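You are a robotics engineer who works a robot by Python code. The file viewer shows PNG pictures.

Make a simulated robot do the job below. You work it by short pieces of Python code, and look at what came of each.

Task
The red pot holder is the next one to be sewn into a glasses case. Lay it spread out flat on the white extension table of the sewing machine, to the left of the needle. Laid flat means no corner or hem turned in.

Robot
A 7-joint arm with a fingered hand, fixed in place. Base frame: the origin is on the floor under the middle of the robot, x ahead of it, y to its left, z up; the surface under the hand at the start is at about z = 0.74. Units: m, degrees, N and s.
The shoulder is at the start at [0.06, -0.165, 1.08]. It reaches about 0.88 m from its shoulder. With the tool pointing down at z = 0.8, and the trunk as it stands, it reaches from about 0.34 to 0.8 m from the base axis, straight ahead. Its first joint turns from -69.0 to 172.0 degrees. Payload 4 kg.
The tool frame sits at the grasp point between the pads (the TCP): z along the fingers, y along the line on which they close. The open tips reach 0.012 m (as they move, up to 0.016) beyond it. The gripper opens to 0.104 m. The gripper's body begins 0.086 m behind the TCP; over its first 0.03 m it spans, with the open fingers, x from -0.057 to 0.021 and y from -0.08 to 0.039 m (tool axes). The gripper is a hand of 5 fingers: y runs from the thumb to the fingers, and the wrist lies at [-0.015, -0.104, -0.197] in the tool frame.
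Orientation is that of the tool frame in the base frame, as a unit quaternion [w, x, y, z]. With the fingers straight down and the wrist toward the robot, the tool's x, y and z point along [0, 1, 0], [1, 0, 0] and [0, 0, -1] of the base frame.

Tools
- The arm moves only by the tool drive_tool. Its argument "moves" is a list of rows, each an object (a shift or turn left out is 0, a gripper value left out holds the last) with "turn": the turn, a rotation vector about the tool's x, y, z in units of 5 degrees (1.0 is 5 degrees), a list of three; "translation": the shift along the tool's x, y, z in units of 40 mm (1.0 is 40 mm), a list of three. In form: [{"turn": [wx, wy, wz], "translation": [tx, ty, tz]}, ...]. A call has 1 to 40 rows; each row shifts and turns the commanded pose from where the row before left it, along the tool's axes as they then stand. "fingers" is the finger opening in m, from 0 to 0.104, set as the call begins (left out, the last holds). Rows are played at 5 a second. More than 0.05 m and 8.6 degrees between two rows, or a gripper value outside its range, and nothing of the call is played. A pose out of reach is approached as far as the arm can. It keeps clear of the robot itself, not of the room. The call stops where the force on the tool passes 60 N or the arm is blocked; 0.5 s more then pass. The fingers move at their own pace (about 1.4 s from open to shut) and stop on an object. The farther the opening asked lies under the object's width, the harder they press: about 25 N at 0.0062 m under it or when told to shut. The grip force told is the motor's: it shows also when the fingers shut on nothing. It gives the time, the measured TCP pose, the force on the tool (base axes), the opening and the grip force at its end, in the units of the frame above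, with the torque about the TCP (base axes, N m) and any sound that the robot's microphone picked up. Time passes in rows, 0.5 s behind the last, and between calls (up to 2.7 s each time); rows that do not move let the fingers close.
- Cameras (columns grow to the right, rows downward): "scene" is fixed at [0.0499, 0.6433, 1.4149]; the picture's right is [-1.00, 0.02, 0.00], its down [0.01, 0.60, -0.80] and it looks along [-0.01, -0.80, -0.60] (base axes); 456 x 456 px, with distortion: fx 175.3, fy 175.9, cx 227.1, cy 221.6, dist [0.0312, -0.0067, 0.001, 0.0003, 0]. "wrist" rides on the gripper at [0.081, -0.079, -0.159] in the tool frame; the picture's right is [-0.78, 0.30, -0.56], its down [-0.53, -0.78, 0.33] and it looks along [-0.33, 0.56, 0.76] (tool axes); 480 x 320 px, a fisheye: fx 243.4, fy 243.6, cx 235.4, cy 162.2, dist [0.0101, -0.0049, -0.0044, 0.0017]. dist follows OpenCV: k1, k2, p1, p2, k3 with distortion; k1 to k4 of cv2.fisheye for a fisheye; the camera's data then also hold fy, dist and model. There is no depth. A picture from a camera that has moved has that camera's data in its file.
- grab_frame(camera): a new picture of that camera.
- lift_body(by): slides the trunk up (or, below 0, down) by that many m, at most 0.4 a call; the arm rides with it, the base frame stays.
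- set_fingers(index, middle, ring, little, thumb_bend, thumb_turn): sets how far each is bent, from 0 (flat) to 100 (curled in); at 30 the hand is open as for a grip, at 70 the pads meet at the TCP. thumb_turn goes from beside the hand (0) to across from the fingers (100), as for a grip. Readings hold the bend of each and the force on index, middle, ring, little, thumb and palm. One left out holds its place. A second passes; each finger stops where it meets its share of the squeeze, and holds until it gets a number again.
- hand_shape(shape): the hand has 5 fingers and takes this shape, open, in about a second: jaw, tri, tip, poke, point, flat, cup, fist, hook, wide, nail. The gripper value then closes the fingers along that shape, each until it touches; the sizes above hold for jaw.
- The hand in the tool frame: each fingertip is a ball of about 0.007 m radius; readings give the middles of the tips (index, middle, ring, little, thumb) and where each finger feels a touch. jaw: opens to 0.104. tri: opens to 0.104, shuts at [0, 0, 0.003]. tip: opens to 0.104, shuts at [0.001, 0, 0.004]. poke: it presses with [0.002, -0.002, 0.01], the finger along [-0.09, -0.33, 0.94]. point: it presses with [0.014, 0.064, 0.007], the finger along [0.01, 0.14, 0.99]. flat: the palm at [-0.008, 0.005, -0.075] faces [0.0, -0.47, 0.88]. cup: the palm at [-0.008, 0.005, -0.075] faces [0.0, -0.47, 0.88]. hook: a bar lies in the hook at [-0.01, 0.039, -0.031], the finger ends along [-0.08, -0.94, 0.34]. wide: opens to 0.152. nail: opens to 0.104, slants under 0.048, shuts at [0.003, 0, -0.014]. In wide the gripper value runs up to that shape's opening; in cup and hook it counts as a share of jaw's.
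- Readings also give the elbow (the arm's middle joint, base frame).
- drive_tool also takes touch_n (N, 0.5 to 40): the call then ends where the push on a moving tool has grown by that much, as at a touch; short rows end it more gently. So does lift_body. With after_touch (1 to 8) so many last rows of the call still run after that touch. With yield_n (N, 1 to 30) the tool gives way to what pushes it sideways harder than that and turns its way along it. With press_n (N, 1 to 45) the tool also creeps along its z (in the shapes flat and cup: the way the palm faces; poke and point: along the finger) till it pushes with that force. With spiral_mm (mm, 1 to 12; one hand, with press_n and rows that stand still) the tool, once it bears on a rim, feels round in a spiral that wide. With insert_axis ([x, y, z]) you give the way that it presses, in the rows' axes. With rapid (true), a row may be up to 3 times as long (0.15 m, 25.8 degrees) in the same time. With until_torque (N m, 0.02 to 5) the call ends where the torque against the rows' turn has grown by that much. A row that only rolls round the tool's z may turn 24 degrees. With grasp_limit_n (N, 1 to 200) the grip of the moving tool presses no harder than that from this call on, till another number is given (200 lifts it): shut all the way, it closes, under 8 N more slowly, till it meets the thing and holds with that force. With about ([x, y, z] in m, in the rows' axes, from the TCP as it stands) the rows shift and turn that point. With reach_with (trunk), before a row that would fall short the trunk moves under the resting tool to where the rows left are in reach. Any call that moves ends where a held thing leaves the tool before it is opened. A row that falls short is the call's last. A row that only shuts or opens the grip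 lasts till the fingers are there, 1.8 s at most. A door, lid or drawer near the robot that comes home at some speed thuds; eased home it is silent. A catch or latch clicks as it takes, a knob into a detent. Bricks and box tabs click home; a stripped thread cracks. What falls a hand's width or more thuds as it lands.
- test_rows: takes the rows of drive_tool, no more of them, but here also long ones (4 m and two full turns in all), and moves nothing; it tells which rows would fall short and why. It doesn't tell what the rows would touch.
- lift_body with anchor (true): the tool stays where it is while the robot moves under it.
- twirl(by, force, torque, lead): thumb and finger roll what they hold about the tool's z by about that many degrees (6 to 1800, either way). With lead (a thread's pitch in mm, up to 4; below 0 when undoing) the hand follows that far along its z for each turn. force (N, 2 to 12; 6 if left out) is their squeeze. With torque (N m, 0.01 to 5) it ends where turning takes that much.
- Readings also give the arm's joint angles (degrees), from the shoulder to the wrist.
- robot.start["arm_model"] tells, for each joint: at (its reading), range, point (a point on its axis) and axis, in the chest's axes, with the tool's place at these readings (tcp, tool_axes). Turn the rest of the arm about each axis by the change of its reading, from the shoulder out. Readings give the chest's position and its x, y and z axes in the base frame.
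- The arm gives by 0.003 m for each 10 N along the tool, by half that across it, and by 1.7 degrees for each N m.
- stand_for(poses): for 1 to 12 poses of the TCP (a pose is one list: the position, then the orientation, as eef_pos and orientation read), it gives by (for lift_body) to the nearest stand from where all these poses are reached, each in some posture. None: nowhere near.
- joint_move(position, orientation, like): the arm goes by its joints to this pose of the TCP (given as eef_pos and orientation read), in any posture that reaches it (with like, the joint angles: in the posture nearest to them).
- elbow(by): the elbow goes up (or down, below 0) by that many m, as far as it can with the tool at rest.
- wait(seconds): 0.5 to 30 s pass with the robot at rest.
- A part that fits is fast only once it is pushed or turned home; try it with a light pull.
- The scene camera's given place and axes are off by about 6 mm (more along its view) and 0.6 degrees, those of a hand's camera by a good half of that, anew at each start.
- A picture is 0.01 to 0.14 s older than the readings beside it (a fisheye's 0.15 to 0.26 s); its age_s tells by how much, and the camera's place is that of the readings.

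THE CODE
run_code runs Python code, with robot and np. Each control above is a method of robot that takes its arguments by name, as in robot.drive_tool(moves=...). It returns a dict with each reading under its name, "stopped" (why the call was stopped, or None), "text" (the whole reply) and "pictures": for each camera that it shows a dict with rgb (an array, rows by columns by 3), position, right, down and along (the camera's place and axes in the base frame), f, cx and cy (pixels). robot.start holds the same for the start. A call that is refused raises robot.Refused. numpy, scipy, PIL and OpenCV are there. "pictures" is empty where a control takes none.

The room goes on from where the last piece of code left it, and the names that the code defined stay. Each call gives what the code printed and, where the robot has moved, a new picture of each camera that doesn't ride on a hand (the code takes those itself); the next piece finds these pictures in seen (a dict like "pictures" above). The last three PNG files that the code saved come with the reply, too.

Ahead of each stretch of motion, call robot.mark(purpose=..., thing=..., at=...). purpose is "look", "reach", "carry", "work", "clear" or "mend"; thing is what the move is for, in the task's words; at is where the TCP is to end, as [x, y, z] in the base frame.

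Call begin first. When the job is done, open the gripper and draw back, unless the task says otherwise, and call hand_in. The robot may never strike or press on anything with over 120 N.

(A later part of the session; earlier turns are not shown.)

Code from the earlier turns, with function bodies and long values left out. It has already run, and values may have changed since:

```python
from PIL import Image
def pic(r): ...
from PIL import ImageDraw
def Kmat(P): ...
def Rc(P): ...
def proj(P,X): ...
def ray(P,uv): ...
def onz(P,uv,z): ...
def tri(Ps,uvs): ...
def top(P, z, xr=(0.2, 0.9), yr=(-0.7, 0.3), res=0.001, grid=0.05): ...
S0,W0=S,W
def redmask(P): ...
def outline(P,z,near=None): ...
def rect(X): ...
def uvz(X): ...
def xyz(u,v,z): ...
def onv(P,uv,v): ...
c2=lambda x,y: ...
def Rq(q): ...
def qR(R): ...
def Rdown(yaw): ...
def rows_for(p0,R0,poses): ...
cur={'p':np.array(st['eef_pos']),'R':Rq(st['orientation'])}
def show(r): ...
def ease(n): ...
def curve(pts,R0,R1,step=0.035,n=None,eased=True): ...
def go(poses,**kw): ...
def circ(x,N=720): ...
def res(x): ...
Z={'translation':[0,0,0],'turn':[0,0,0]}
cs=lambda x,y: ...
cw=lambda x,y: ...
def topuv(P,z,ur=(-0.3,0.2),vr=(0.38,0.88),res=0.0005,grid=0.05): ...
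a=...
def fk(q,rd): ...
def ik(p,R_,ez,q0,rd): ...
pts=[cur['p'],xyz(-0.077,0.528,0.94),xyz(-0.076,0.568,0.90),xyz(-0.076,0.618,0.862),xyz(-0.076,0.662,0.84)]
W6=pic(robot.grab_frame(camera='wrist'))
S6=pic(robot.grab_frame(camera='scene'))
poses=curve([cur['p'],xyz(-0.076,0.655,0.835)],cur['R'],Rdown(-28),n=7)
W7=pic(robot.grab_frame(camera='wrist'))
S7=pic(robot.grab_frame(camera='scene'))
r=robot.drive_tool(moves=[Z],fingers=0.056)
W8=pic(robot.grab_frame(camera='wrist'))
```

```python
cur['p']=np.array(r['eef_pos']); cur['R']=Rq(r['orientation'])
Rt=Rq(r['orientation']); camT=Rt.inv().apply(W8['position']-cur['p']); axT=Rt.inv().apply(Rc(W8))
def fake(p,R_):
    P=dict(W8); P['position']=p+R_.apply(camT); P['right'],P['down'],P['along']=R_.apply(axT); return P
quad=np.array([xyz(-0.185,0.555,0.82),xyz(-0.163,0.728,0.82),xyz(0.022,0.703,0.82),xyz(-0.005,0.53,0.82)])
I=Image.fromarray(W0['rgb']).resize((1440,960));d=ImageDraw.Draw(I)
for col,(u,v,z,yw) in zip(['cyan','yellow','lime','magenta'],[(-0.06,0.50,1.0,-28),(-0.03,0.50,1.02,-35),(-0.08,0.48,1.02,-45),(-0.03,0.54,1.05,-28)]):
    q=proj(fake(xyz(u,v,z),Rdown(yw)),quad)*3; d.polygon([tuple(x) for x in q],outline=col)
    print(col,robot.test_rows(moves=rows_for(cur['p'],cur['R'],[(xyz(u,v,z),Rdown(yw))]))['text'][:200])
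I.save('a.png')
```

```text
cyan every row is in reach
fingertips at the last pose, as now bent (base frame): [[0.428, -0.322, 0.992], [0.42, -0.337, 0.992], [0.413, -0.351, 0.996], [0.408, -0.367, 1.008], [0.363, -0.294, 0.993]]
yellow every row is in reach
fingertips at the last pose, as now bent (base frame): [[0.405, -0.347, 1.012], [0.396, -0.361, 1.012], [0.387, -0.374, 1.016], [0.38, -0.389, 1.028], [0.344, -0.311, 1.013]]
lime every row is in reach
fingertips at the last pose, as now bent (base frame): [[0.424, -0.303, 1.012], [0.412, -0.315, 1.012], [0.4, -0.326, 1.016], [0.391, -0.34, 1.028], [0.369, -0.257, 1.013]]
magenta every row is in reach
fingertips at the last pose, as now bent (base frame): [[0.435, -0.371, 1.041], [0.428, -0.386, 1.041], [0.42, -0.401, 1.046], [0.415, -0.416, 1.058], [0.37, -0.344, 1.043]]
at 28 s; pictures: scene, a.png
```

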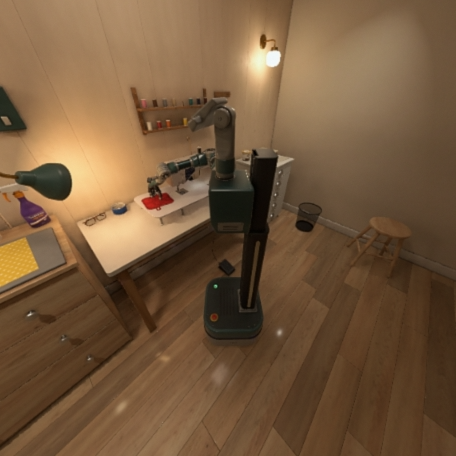

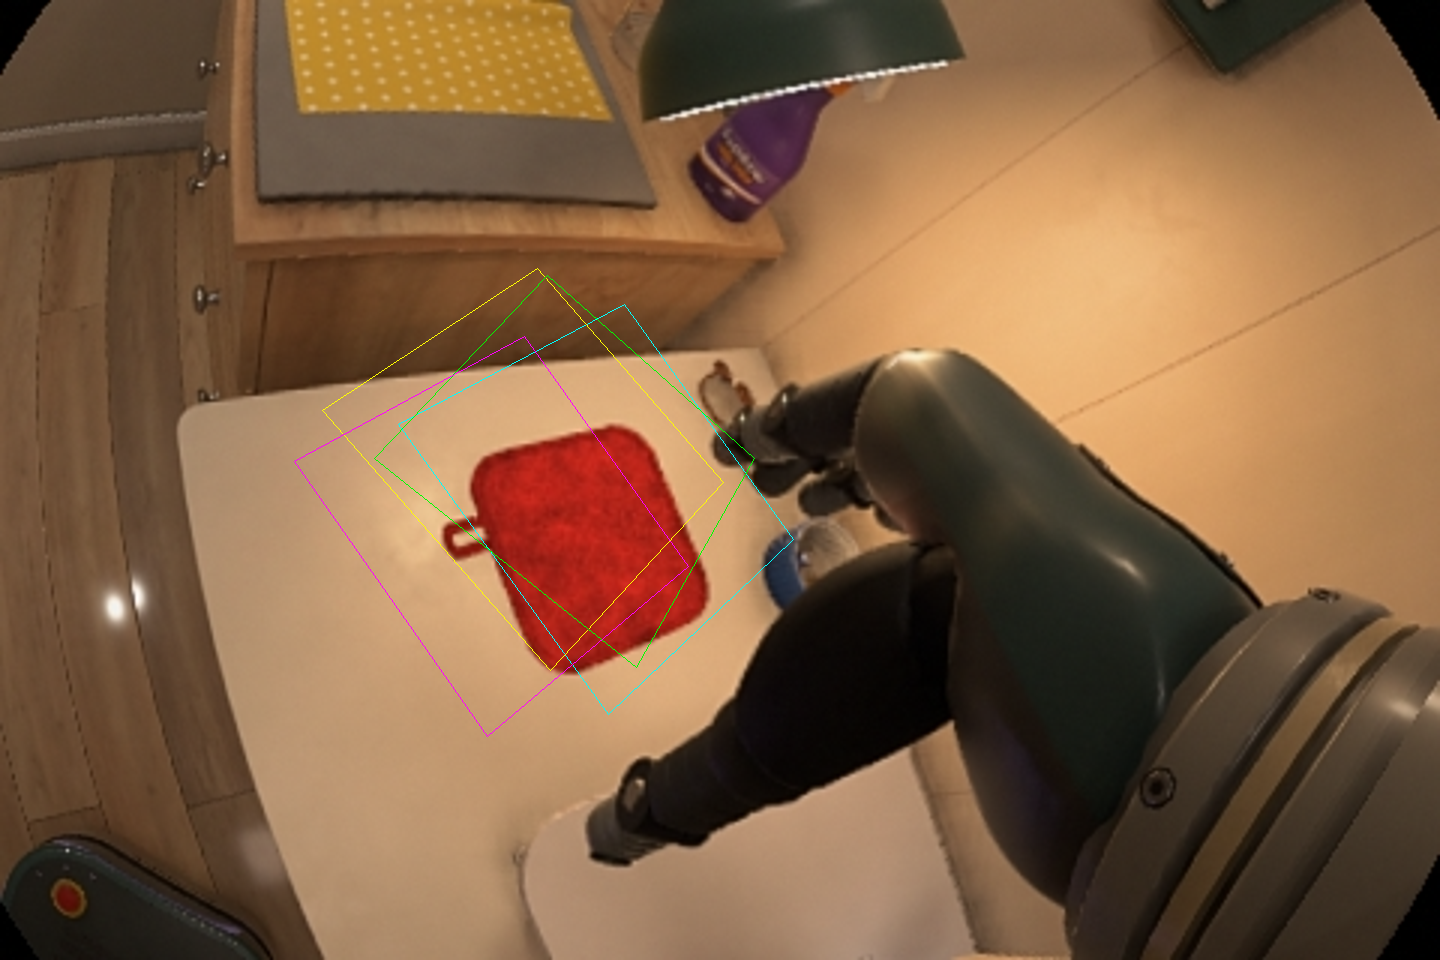

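```python
end=xyz(-0.06,0.51,1.025)
poses=curve([cur['p'],xyz(-0.075,0.645,0.885),xyz(-0.069,0.59,0.96),end],cur['R'],Rdown(-28),step=0.035)
robot.mark(purpose='clear',thing='red pot holder',at=end.tolist())
r=go(poses,fingers=0.104); show(r)
W9=pic(robot.grab_frame(camera='wrist')); S9=pic(robot.grab_frame(camera='scene'))
Image.fromarray(W9['rgb']).resize((1440,960),Image.LANCZOS).save('w.png')
Image.fromarray(S9['rgb']).crop((70,130,230,250)).resize((1280,960),Image.BICUBIC).save('s.png')
topuv(W9,0.82).save('b.png')
X=outline(W9,0.82); print(rect(X)); Q=uvz(X); print(Q.min(0),Q.max(0))
```

```text
stopped: None
t: 30.4
eef_pos: [0.4019, -0.3171, 1.021]
orientation: [0.0, 0.857, 0.516, -0.002]
ft_force: [0.2, 0.0, -0.5]
torque: [-0.05, -0.02, 0.03]
opening: 0.0985
finger_force: 0.2
shape: jaw
bend: [33.0, 30.0, 30.0, 30.0, 33.0, 97.0]
finger forces: [0.0, 0.0, 0.0, 0.0, 0.1, 0.1]
fingertips: [[0.0064, 0.0537, 0.004], [-0.0111, 0.0581, 0.0044], [-0.0285, 0.059, 0.0012], [-0.0432, 0.0567, -0.0184], [-0.0008, -0.0591, 0.0018]]
joint angles: [104.3, 84.7, -73.4, 132.9, -104.4, 101.6, -110.4]
elbow: [0.1058, -0.5018, 1.0994]
joints allow a turn about the tool's z of: [20.0, -50.0]
trunk travel left (down, up): [-0.575, 0.335]
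chest position: [0.0002, -0.0039, 1.0789]
chest axes: [[1.0, 0.0, -0.0013], [0.0, 1.0, 0.0036], [0.0013, -0.0036, 1.0]]
(((0.5000461339950562, -0.38132041692733765), (0.18065699934959412, 0.1806233525276184), 36.09825134277344), 0.029817)
[-0.18086526  0.51426175  0.82      ] [0.01206489 0.7203406  0.82      ]
at 30 s; pictures: scene, w.png, s.png, b.png
```

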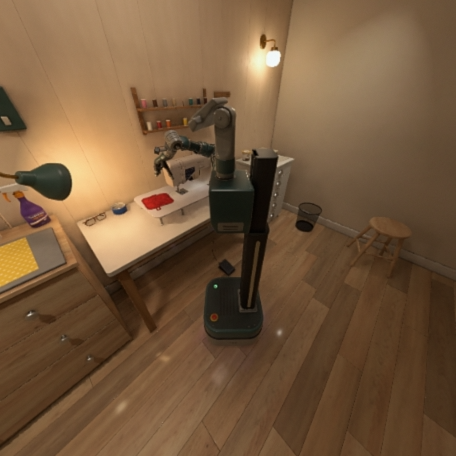

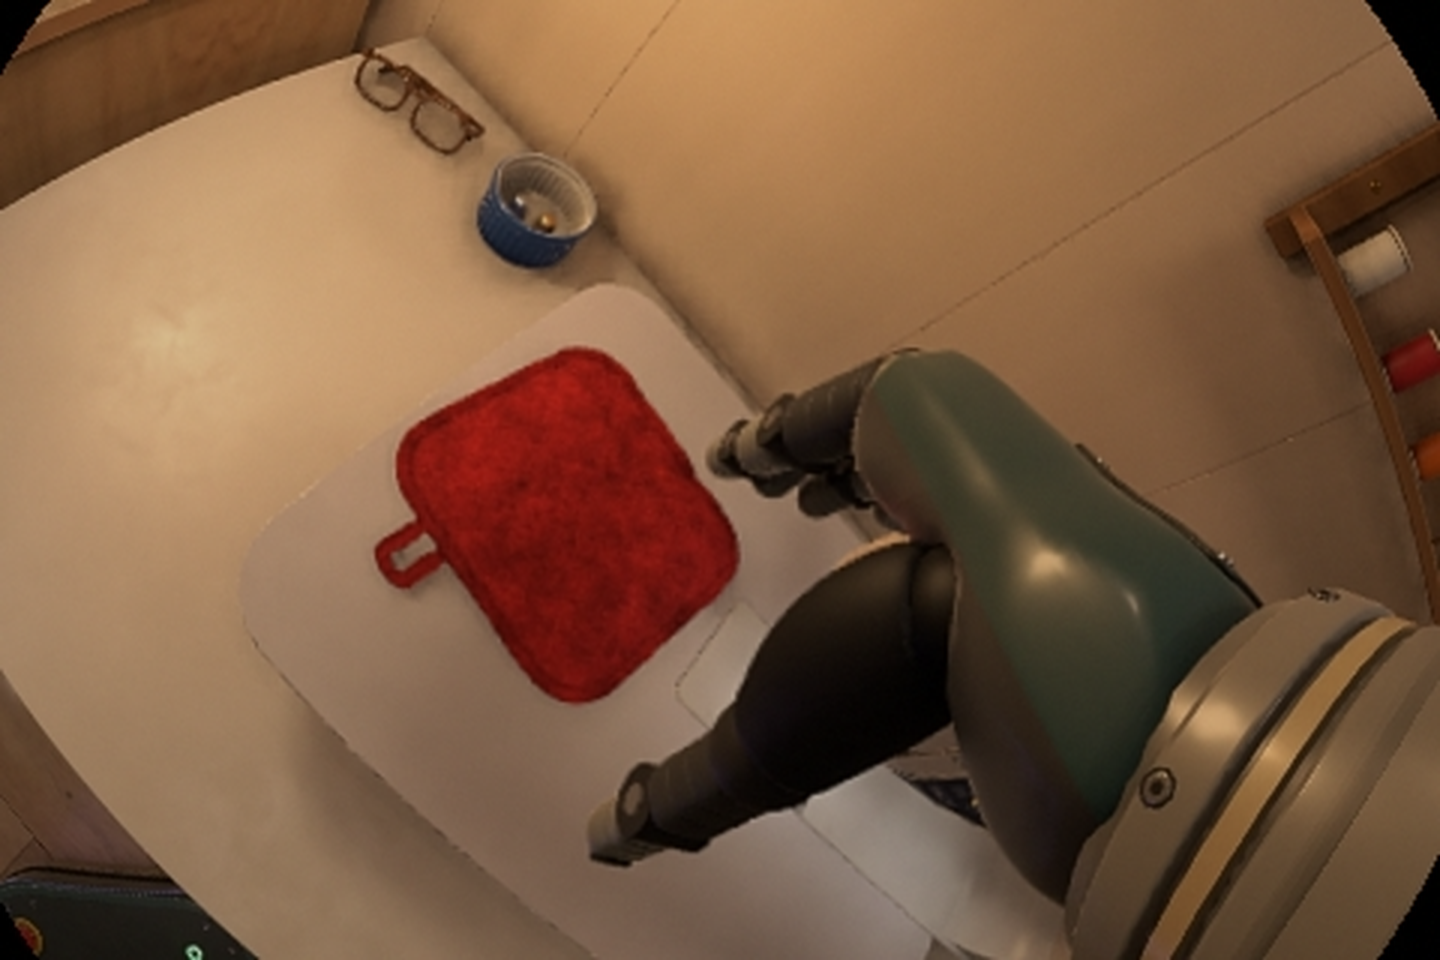

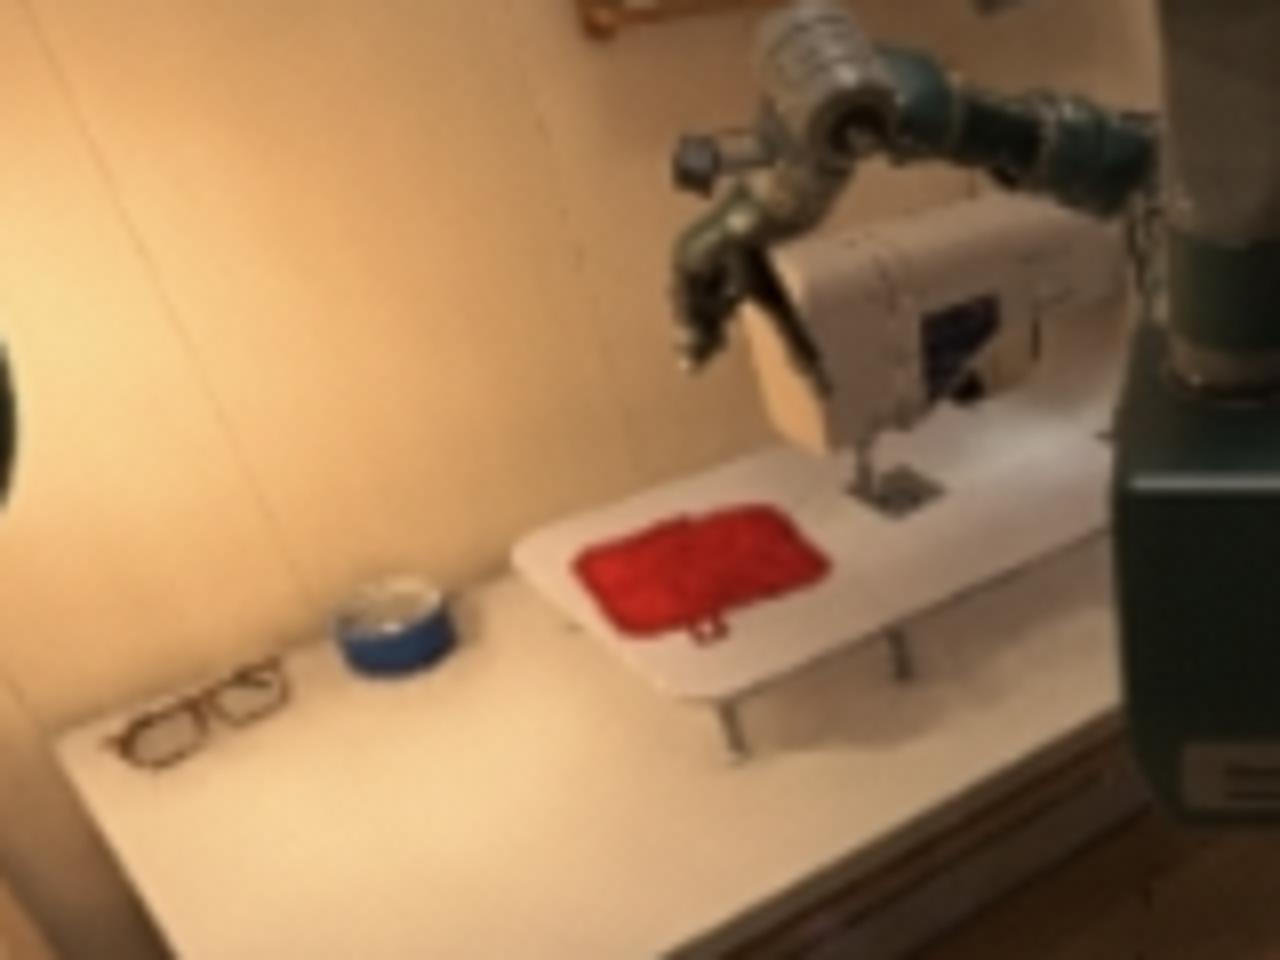

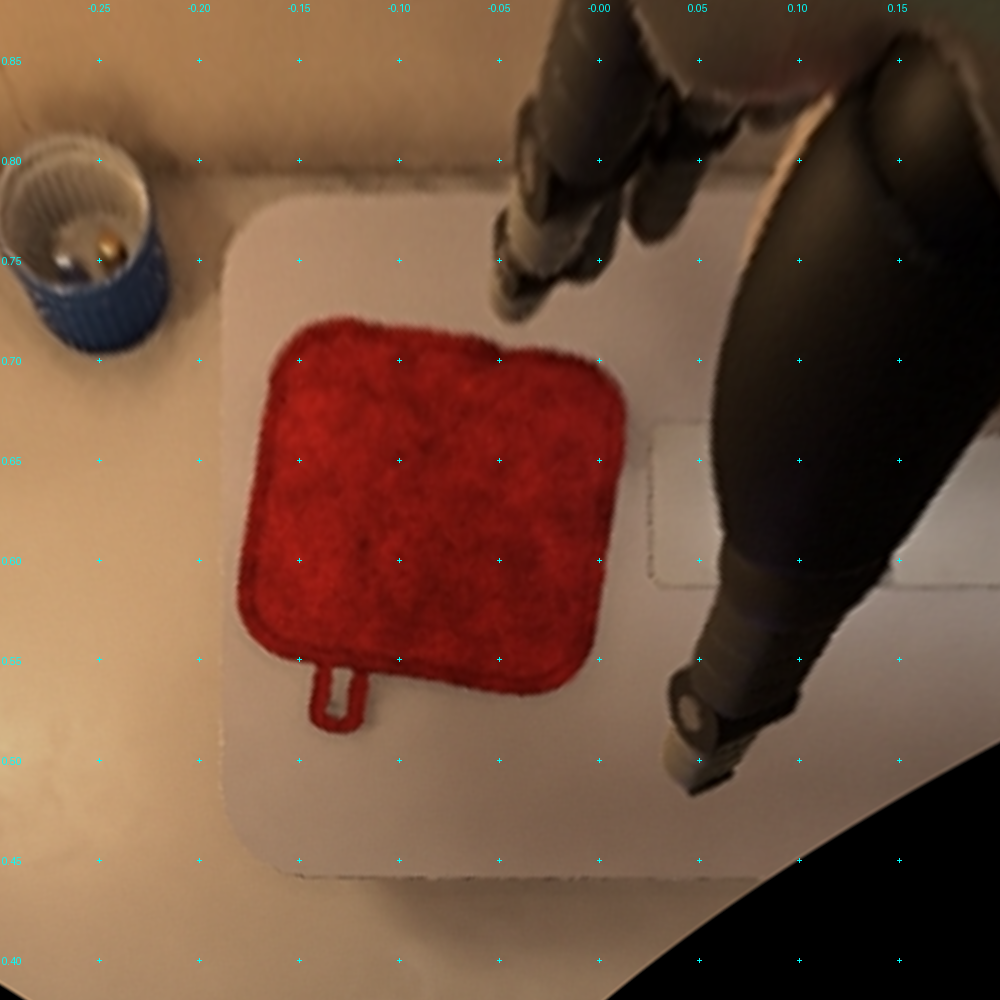

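```python
Ws=[pic(robot.grab_frame(camera='wrist')) for _ in range(4)]; Ss=[pic(robot.grab_frame(camera='scene')) for _ in range(4)]
Wa=dict(Ws[-1]); Wa['rgb']=np.mean([x['rgb'] for x in Ws],0).astype(np.uint8)
Sa=dict(Ss[-1]); Sa['rgb']=np.mean([x['rgb'] for x in Ss],0).astype(np.uint8)
def bright(a,g=0.7): return (255*(a/255.)**g).astype(np.uint8)
Image.fromarray(bright(Wa['rgb'])).crop((180,108,260,198)).resize((960,1080),Image.BICUBIC).save('a.png')
Image.fromarray(bright(Sa['rgb'])).crop((134,184,182,216)).resize((1200,800),Image.BICUBIC).save('b.png')
Image.fromarray(bright(W8['rgb'])).crop((200,120,300,220)).resize((1000,1000),Image.BICUBIC).save('c.png')
```

```text
at 30 s; pictures: a.png, b.png, c.png
```

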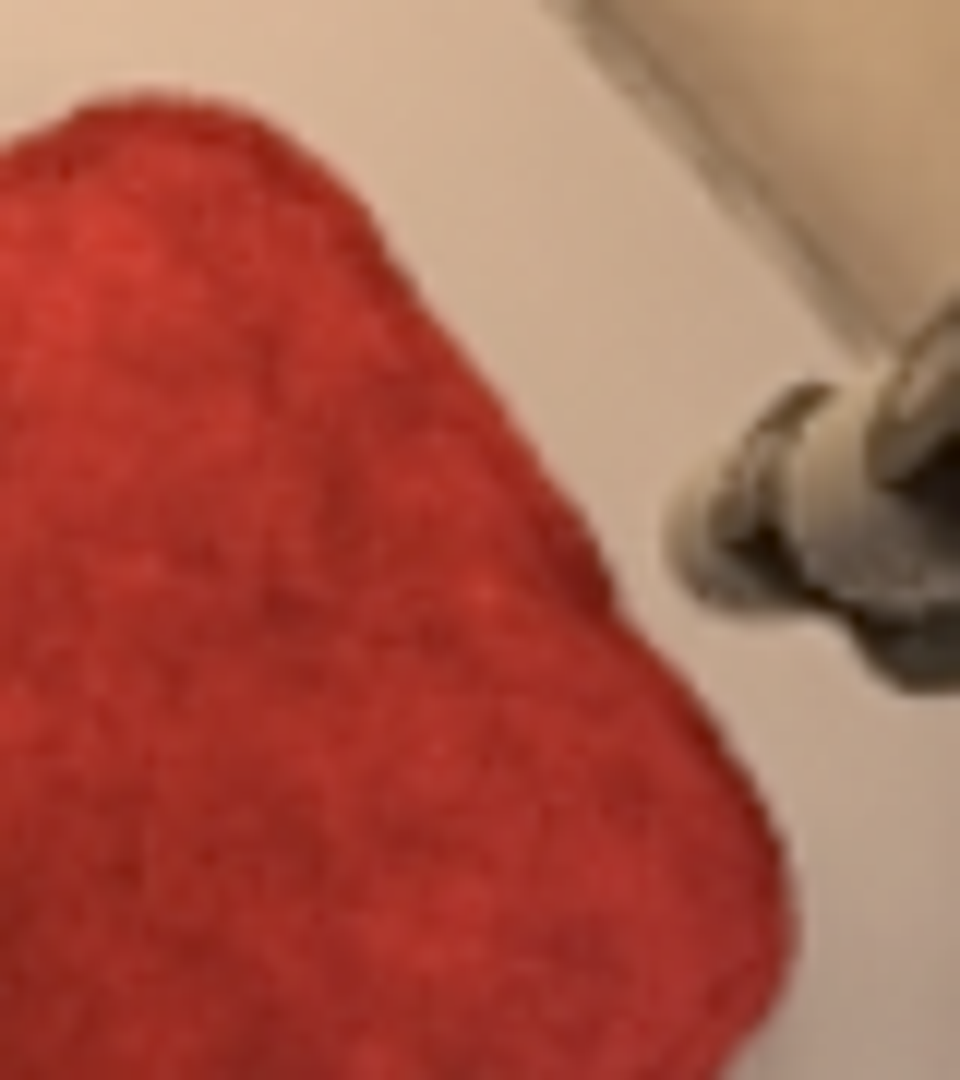

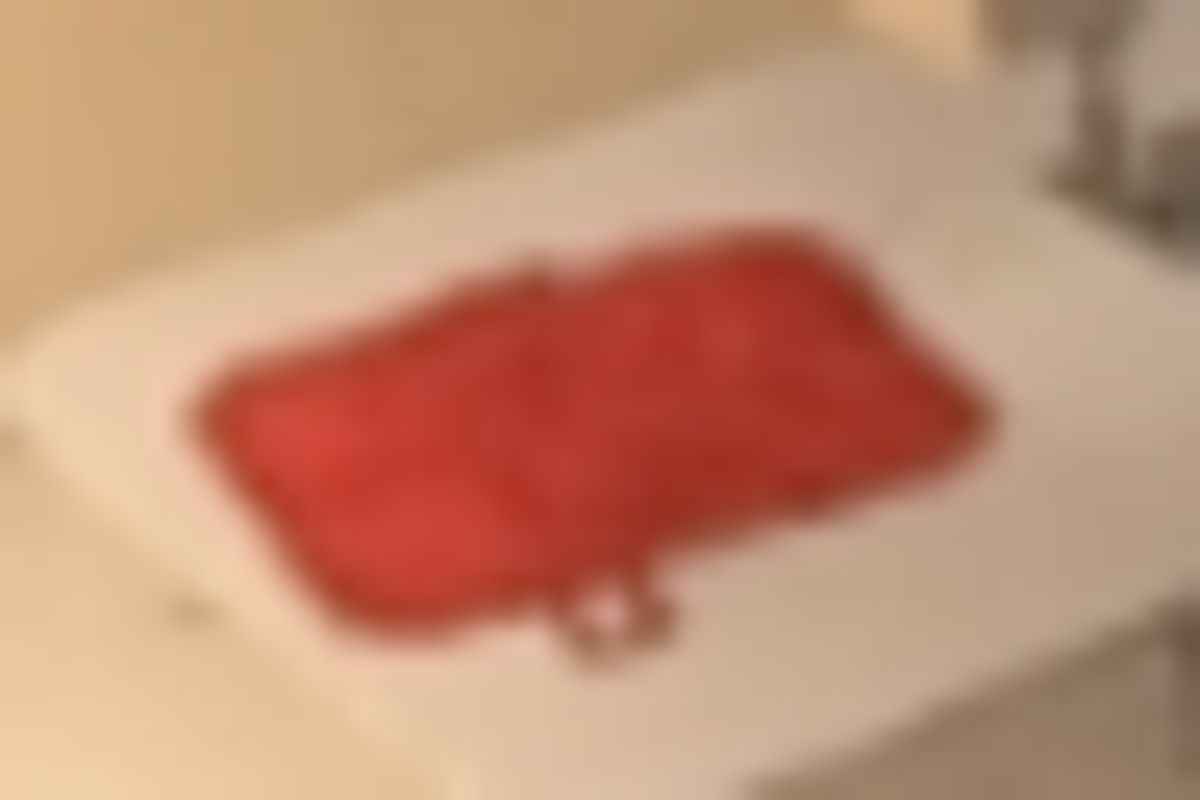

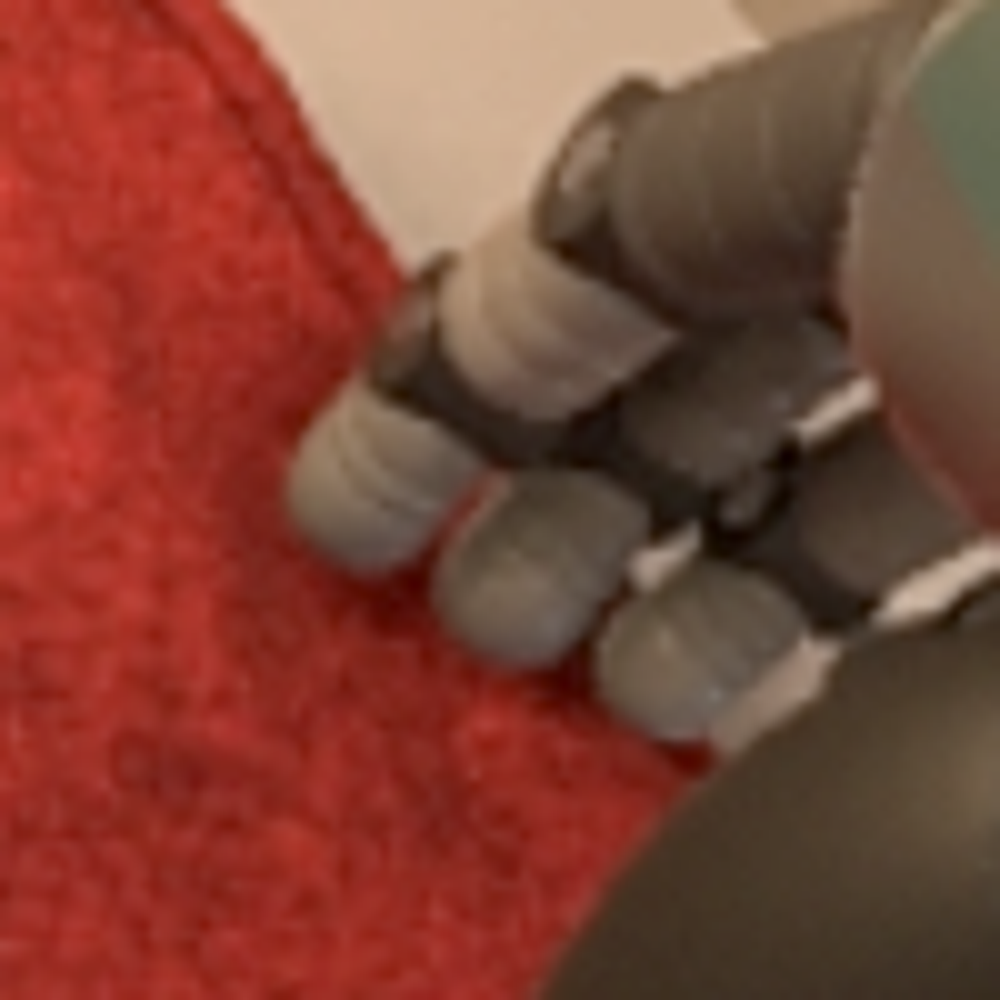

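```python
import matplotlib; matplotlib.use('Agg'); import matplotlib.pyplot as plt
from scipy.ndimage import map_coordinates
def edge_profile(P,z,c,e_t,e_n,ts,nr=(0.06,0.125)):
    im=P['rgb'].astype(float); g=im[...,1]
    out=[]
    ns=np.arange(nr[0],nr[1],0.0002)
    for t in ts:
        X=c+t*e_t+ns[:,None]*e_n; X[:,2]=z; q=proj(P,X)
        val=map_coordinates(g,[q[:,1],q[:,0]],order=3)
        lo=np.median(val[:40]); hi=np.max(val); th=lo+0.45*(np.percentile(val[-120:],70)-lo)
        i=np.argmax(val>th); out.append(ns[i])
    return np.array(out)
c=np.array([0.500,-0.3813,0.82]); a=np.radians(36.1-90); en=np.array([np.cos(a),np.sin(a),0]); et=np.array([en[1],-en[0],0])
ts=np.arange(-0.08,0.081,0.002)
fig,ax=plt.subplots(2,1,figsize=(10,9))
ax[0].plot(ts,edge_profile(Wa,0.82,c,et,en,ts,(0.06,0.125)),label='wrist'); ax[0].plot(ts,edge_profile(Sa,0.82,c,et,en,ts,(0.05,0.14)),label='scene'); ax[0].legend(); ax[0].grid()
c0=np.array([0.684,-0.179,0.745]); a=np.radians(-40.7); en0=np.array([np.cos(a),np.sin(a),0]); et0=np.array([en0[1],-en0[0],0])
ax[1].plot(ts,edge_profile(W0,0.745,c0,et0,en0,ts),label='wrist0'); ax[1].plot(ts,edge_profile(S0,0.745,c0,et0,en0,ts,(0.05,0.14)),label='scene0'); ax[1].legend(); ax[1].grid()
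plt.savefig('a.png')
for P in (Wa,Sa):
    d=c+0.09*en-P['position']; print(d@en/-d[2], d@et/-d[2])
Sb=dict(Sa); Sb['rgb']=bright(Sa['rgb']); Wb=dict(Wa); Wb['rgb']=bright(Wa['rgb'])
topuv(Sb,0.82,ur=(-0.22,0.06),vr=(0.5,0.78),res=0.0003).save('b.png'); topuv(Wb,0.82,ur=(-0.22,0.06),vr=(0.5,0.78),res=0.0003).save('c.png')
```

```text
Traceback (most recent call last):
  File "code20", line 2, in <module>
    import matplotlib; matplotlib.use('Agg'); import matplotlib.pyplot as plt
    ^^^^^^^^^^^^^^^^^
ModuleNotFoundError: No module named 'matplotlib'
at 30 s; pictures: none, as the robot has not moved
```

```python
from scipy.ndimage import map_coordinates
def edge_profile(P,z,c,e_t,e_n,ts,nr=(0.06,0.125)):
    im=P['rgb'].astype(float); g=im[...,1]
    out=[]
    ns=np.arange(nr[0],nr[1],0.0002)
    for t in ts:
        X=c+t*e_t+ns[:,None]*e_n; X[:,2]=z; q=proj(P,X)
        val=map_coordinates(g,[q[:,1],q[:,0]],order=3)
        lo=np.median(val[:40]); th=lo+0.45*(np.percentile(val[-120:],70)-lo)
        i=np.argmax(val>th); out.append(ns[i])
    return np.array(out)
c=np.array([0.500,-0.3813,0.82]); a=np.radians(36.1-90); en=np.array([np.cos(a),np.sin(a),0]); et=np.array([en[1],-en[0],0])
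ts=np.arange(-0.072,0.073,0.004)
c0=np.array([0.684,-0.179,0.745]); a=np.radians(-40.7); en0=np.array([np.cos(a),np.sin(a),0]); et0=np.array([en0[1],-en0[0],0])
T=np.c_[ts,edge_profile(Wa,0.82,c,et,en,ts,(0.06,0.125)),edge_profile(Sa,0.82,c,et,en,ts,(0.05,0.14)),edge_profile(W0,0.745,c0,et0,en0,ts),edge_profile(S0,0.745,c0,et0,en0,ts,(0.05,0.14))]
print((T*1000).round(1))
for P in (Wa,Sa):
    d=c+0.09*en-P['position']; print(d@en/-d[2], d@et/-d[2])
Sb=dict(Sa); Sb['rgb']=bright(Sa['rgb']); Wb=dict(Wa); Wb['rgb']=bright(Wa['rgb'])
topuv(Sb,0.82,ur=(-0.22,0.06),vr=(0.5,0.78),res=0.0003).save('b.png'); topuv(Wb,0.82,ur=(-0.22,0.06),vr=(0.5,0.78),res=0.0003).save('c.png')
```

```text
[[-72.   85.6  79.2  85.4  77.2]
 [-68.   86.8  83.4  87.2  80.6]
 [-64.   88.6  86.8  88.4  83.2]
 [-60.   89.6  88.   90.2  85.2]
 [-56.   90.6  87.2  91.2  86. ]
 [-52.   90.2  86.8  90.8  86.4]
 [-48.   89.6  86.6  91.   86.8]
 [-44.   89.6  86.4  90.2  86.2]
 [-40.   89.8  86.   90.6  86. ]
 [-36.   89.2  86.4  90.6  85.6]
 [-32.   89.8  87.2  89.4  84.4]
 [-28.   90.4  87.2  90.4  83.6]
 [-24.   90.4  87.4  90.   83.6]
 [-20.   90.8  88.6  90.6  84.4]
 [-16.   91.2  90.   90.6  84.8]
 [-12.   90.6  91.   91.   85.4]
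 [ -8.   91.   92.4  89.8  86.4]
 [ -4.   90.2  94.4  89.8  85.8]
 [  0.   90.6  95.8  89.8  86.2]
 [  4.   91.6  95.4  90.6  87. ]
 [  8.   91.4  94.4  90.2  85.8]
 [ 12.   90.6  94.2  91.2  85. ]
 [ 16.   89.4  94.8  90.4  85. ]
 [ 20.   87.   94.8  90.6  85. ]
 [ 24.   85.6  90.2  90.   84.4]
 [ 28.   86.4  86.   90.4  83.8]
 [ 32.   87.2  85.2  90.4  84.6]
 [ 36.   89.   85.2  90.6  84.6]
 [ 40.   90.   85.6  91.   84.8]
 [ 44.   90.2  86.4  90.6  86. ]
 [ 48.   90.2  86.4  90.6  86.6]
 [ 52.   89.6  85.4  90.2  85.8]
 [ 56.   90.2  84.2  90.6  85.6]
 [ 60.   89.2  83.2  89.   85.4]
 [ 64.   88.2  82.4  88.2  84.2]
 [ 68.   88.   81.8  87.4  82.8]
 [ 72.   85.2  80.8  85.4  81.6]]
0.8484066259662457 -0.01209676458371914
1.9886766103322593 0.40345325433136786
at 30 s; pictures: b.png, c.png
```

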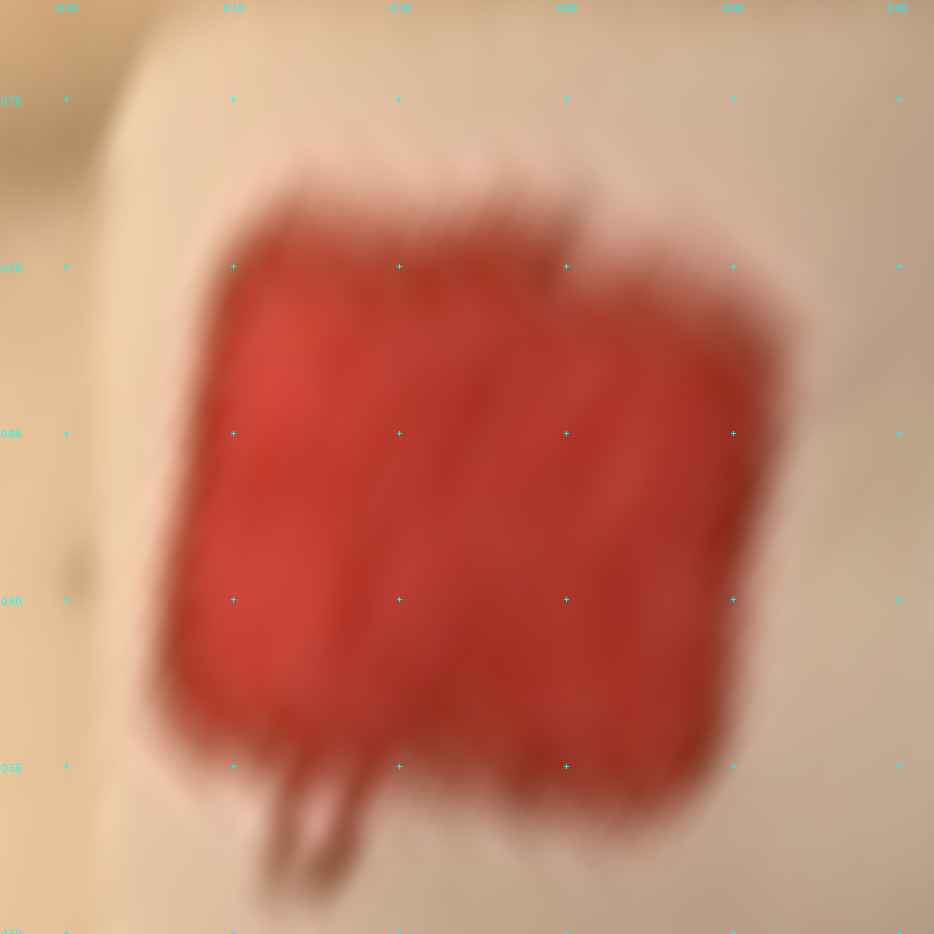

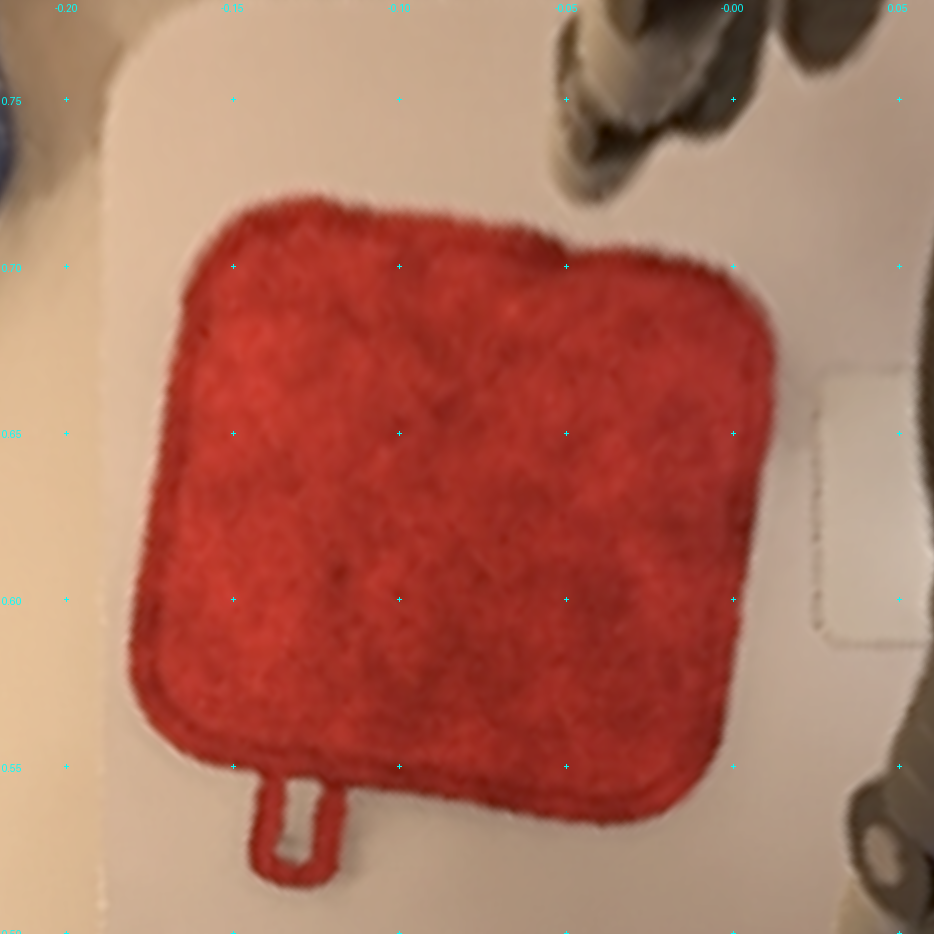

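```python
r=robot.wait(seconds=3.0)
def avg(cam,k=4):
    L=[pic(robot.grab_frame(camera=cam)) for _ in range(k)]; P=dict(L[-1]); P['rgb']=np.mean([x['rgb'] for x in L],0).astype(np.uint8); return P
Wa2=avg('wrist'); Sa2=avg('scene')
ts=np.arange(-0.04,0.053,0.004)
T=np.c_[ts,edge_profile(Wa,0.82,c,et,en,ts,(0.06,0.125)),edge_profile(Wa2,0.82,c,et,en,ts,(0.06,0.125)),edge_profile(Sa,0.82,c,et,en,ts,(0.05,0.14)),edge_profile(Sa2,0.82,c,et,en,ts,(0.05,0.14))]
print((T*1000).round(1))
Wb=dict(Wa2); Wb['rgb']=bright(Wa2['rgb']); topuv(Wb,0.82,ur=(-0.22,0.06),vr=(0.5,0.78),res=0.0003).save('c.png')
```

```text
[[-40.   89.8  91.   86.   86.2]
 [-36.   89.2  91.2  86.4  86.4]
 [-32.   89.8  91.   87.2  87. ]
 [-28.   90.4  91.4  87.2  87.2]
 [-24.   90.4  91.8  87.4  87.4]
 [-20.   90.8  92.2  88.6  88.4]
 [-16.   91.2  92.   90.   89.8]
 [-12.   90.6  92.6  91.   91. ]
 [ -8.   91.   92.6  92.4  92.4]
 [ -4.   90.2  92.2  94.4  94.4]
 [ -0.   90.6  92.6  95.8  95.8]
 [  4.   91.6  92.8  95.4  95.4]
 [  8.   91.4  92.6  94.4  94.6]
 [ 12.   90.6  91.6  94.2  94.2]
 [ 16.   89.4  90.4  94.8  94.8]
 [ 20.   87.   88.4  94.8  94.8]
 [ 24.   85.6  86.8  90.2  90.6]
 [ 28.   86.4  87.2  86.   86. ]
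 [ 32.   87.2  88.2  85.2  85. ]
 [ 36.   89.   90.2  85.2  85.2]
 [ 40.   90.   91.2  85.6  85.8]
 [ 44.   90.2  91.8  86.4  86.4]
 [ 48.   90.2  91.2  86.4  86.2]
 [ 52.   89.6  91.4  85.4  85.4]]
at 33 s; pictures: scene, c.png
```

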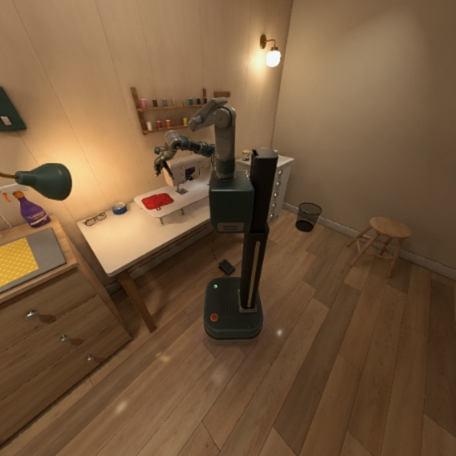

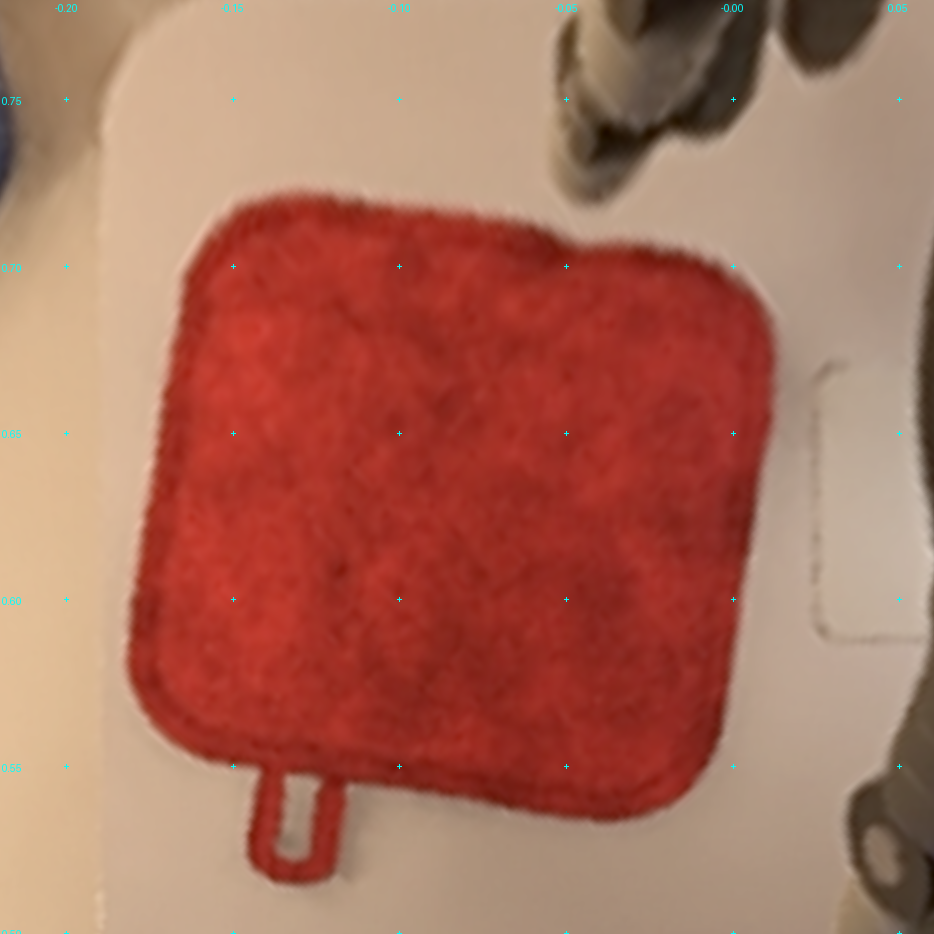

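```python
K=c+0.088*en+0.012*et; print('kink',uvz(K))
yw=-52; Rm_=Rdown(yw)
Pm=K-0.012*en-Rm_.apply([-0.008,0.045,0]); Pm[2]=0.872; print(uvz(Pm))
Pf=fake(Pm,Rm_); print((proj(Pf,[c+0.09*en+t*et for t in (-0.02,0,0.02,0.04)])*3).round())
poses=curve([cur['p'],(cur['p']+Pm)/2+[0,0,0.012],Pm],cur['R'],Rm_,step=0.035)
print(robot.test_rows(moves=rows_for(cur['p'],cur['R'],poses))['text'])
robot.mark(purpose='mend',thing='red pot holder',at=[Pm[0],Pm[1],0.83])
r=go(poses,fingers=0.075); show(r)
W10=avg('wrist')
Image.fromarray(W10['rgb']).resize((1440,960),Image.LANCZOS).save('w.png')
Image.fromarray(bright(W10['rgb'])).crop((190,130,290,230)).resize((1000,1000),Image.BICUBIC).save('a.png')
Wb=dict(W10); Wb['rgb']=bright(W10['rgb']); topuv(Wb,0.82,ur=(-0.22,0.06),vr=(0.5,0.78),res=0.0003).save('c.png')
```

```text
kink [-0.05846354  0.70825715  0.82      ]
[-0.07374456  0.65271201  0.872     ]
[[621. 462.]
 [665. 494.]
 [707. 524.]
 [747. 552.]]
every row is in reach
fingertips at the last pose, as now bent (base frame): [[0.55, -0.447, 0.863], [0.539, -0.462, 0.863], [0.526, -0.472, 0.866], [0.513, -0.48, 0.886], [0.475, -0.362, 0.865]]
stopped: None
t: 35.8
eef_pos: [0.5103, -0.4078, 0.8669]
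orientation: [-0.002, 0.946, 0.325, 0.0]
ft_force: [0.3, -0.2, -0.1]
torque: [-0.03, 0.02, -0.02]
opening: 0.0741
finger_force: 0.1
shape: jaw
bend: [41.0, 41.0, 41.0, 41.0, 42.0, 99.0]
finger forces: [0.0, 0.0, 0.0, 0.0, 0.0, 0.0]
fingertips: [[0.006, 0.0455, 0.0039], [-0.011, 0.0438, 0.0039], [-0.027, 0.0448, 0.0007], [-0.0419, 0.0452, -0.0141], [0.0002, -0.0456, 0.002]]
joint angles: [84.9, 77.1, -87.0, 110.6, -128.6, 86.1, -92.8]
elbow: [0.154, -0.4924, 1.0768]
joints allow a turn about the tool's z of: [290.0, -60.0]
trunk travel left (down, up): [-0.575, 0.335]
chest position: [0.0008, -0.0041, 1.0843]
chest axes: [[1.0, 0.0, -0.0019], [0.0, 1.0, 0.0038], [0.0019, -0.0038, 1.0]]
at 36 s; pictures: scene, w.png, a.png, c.png
```

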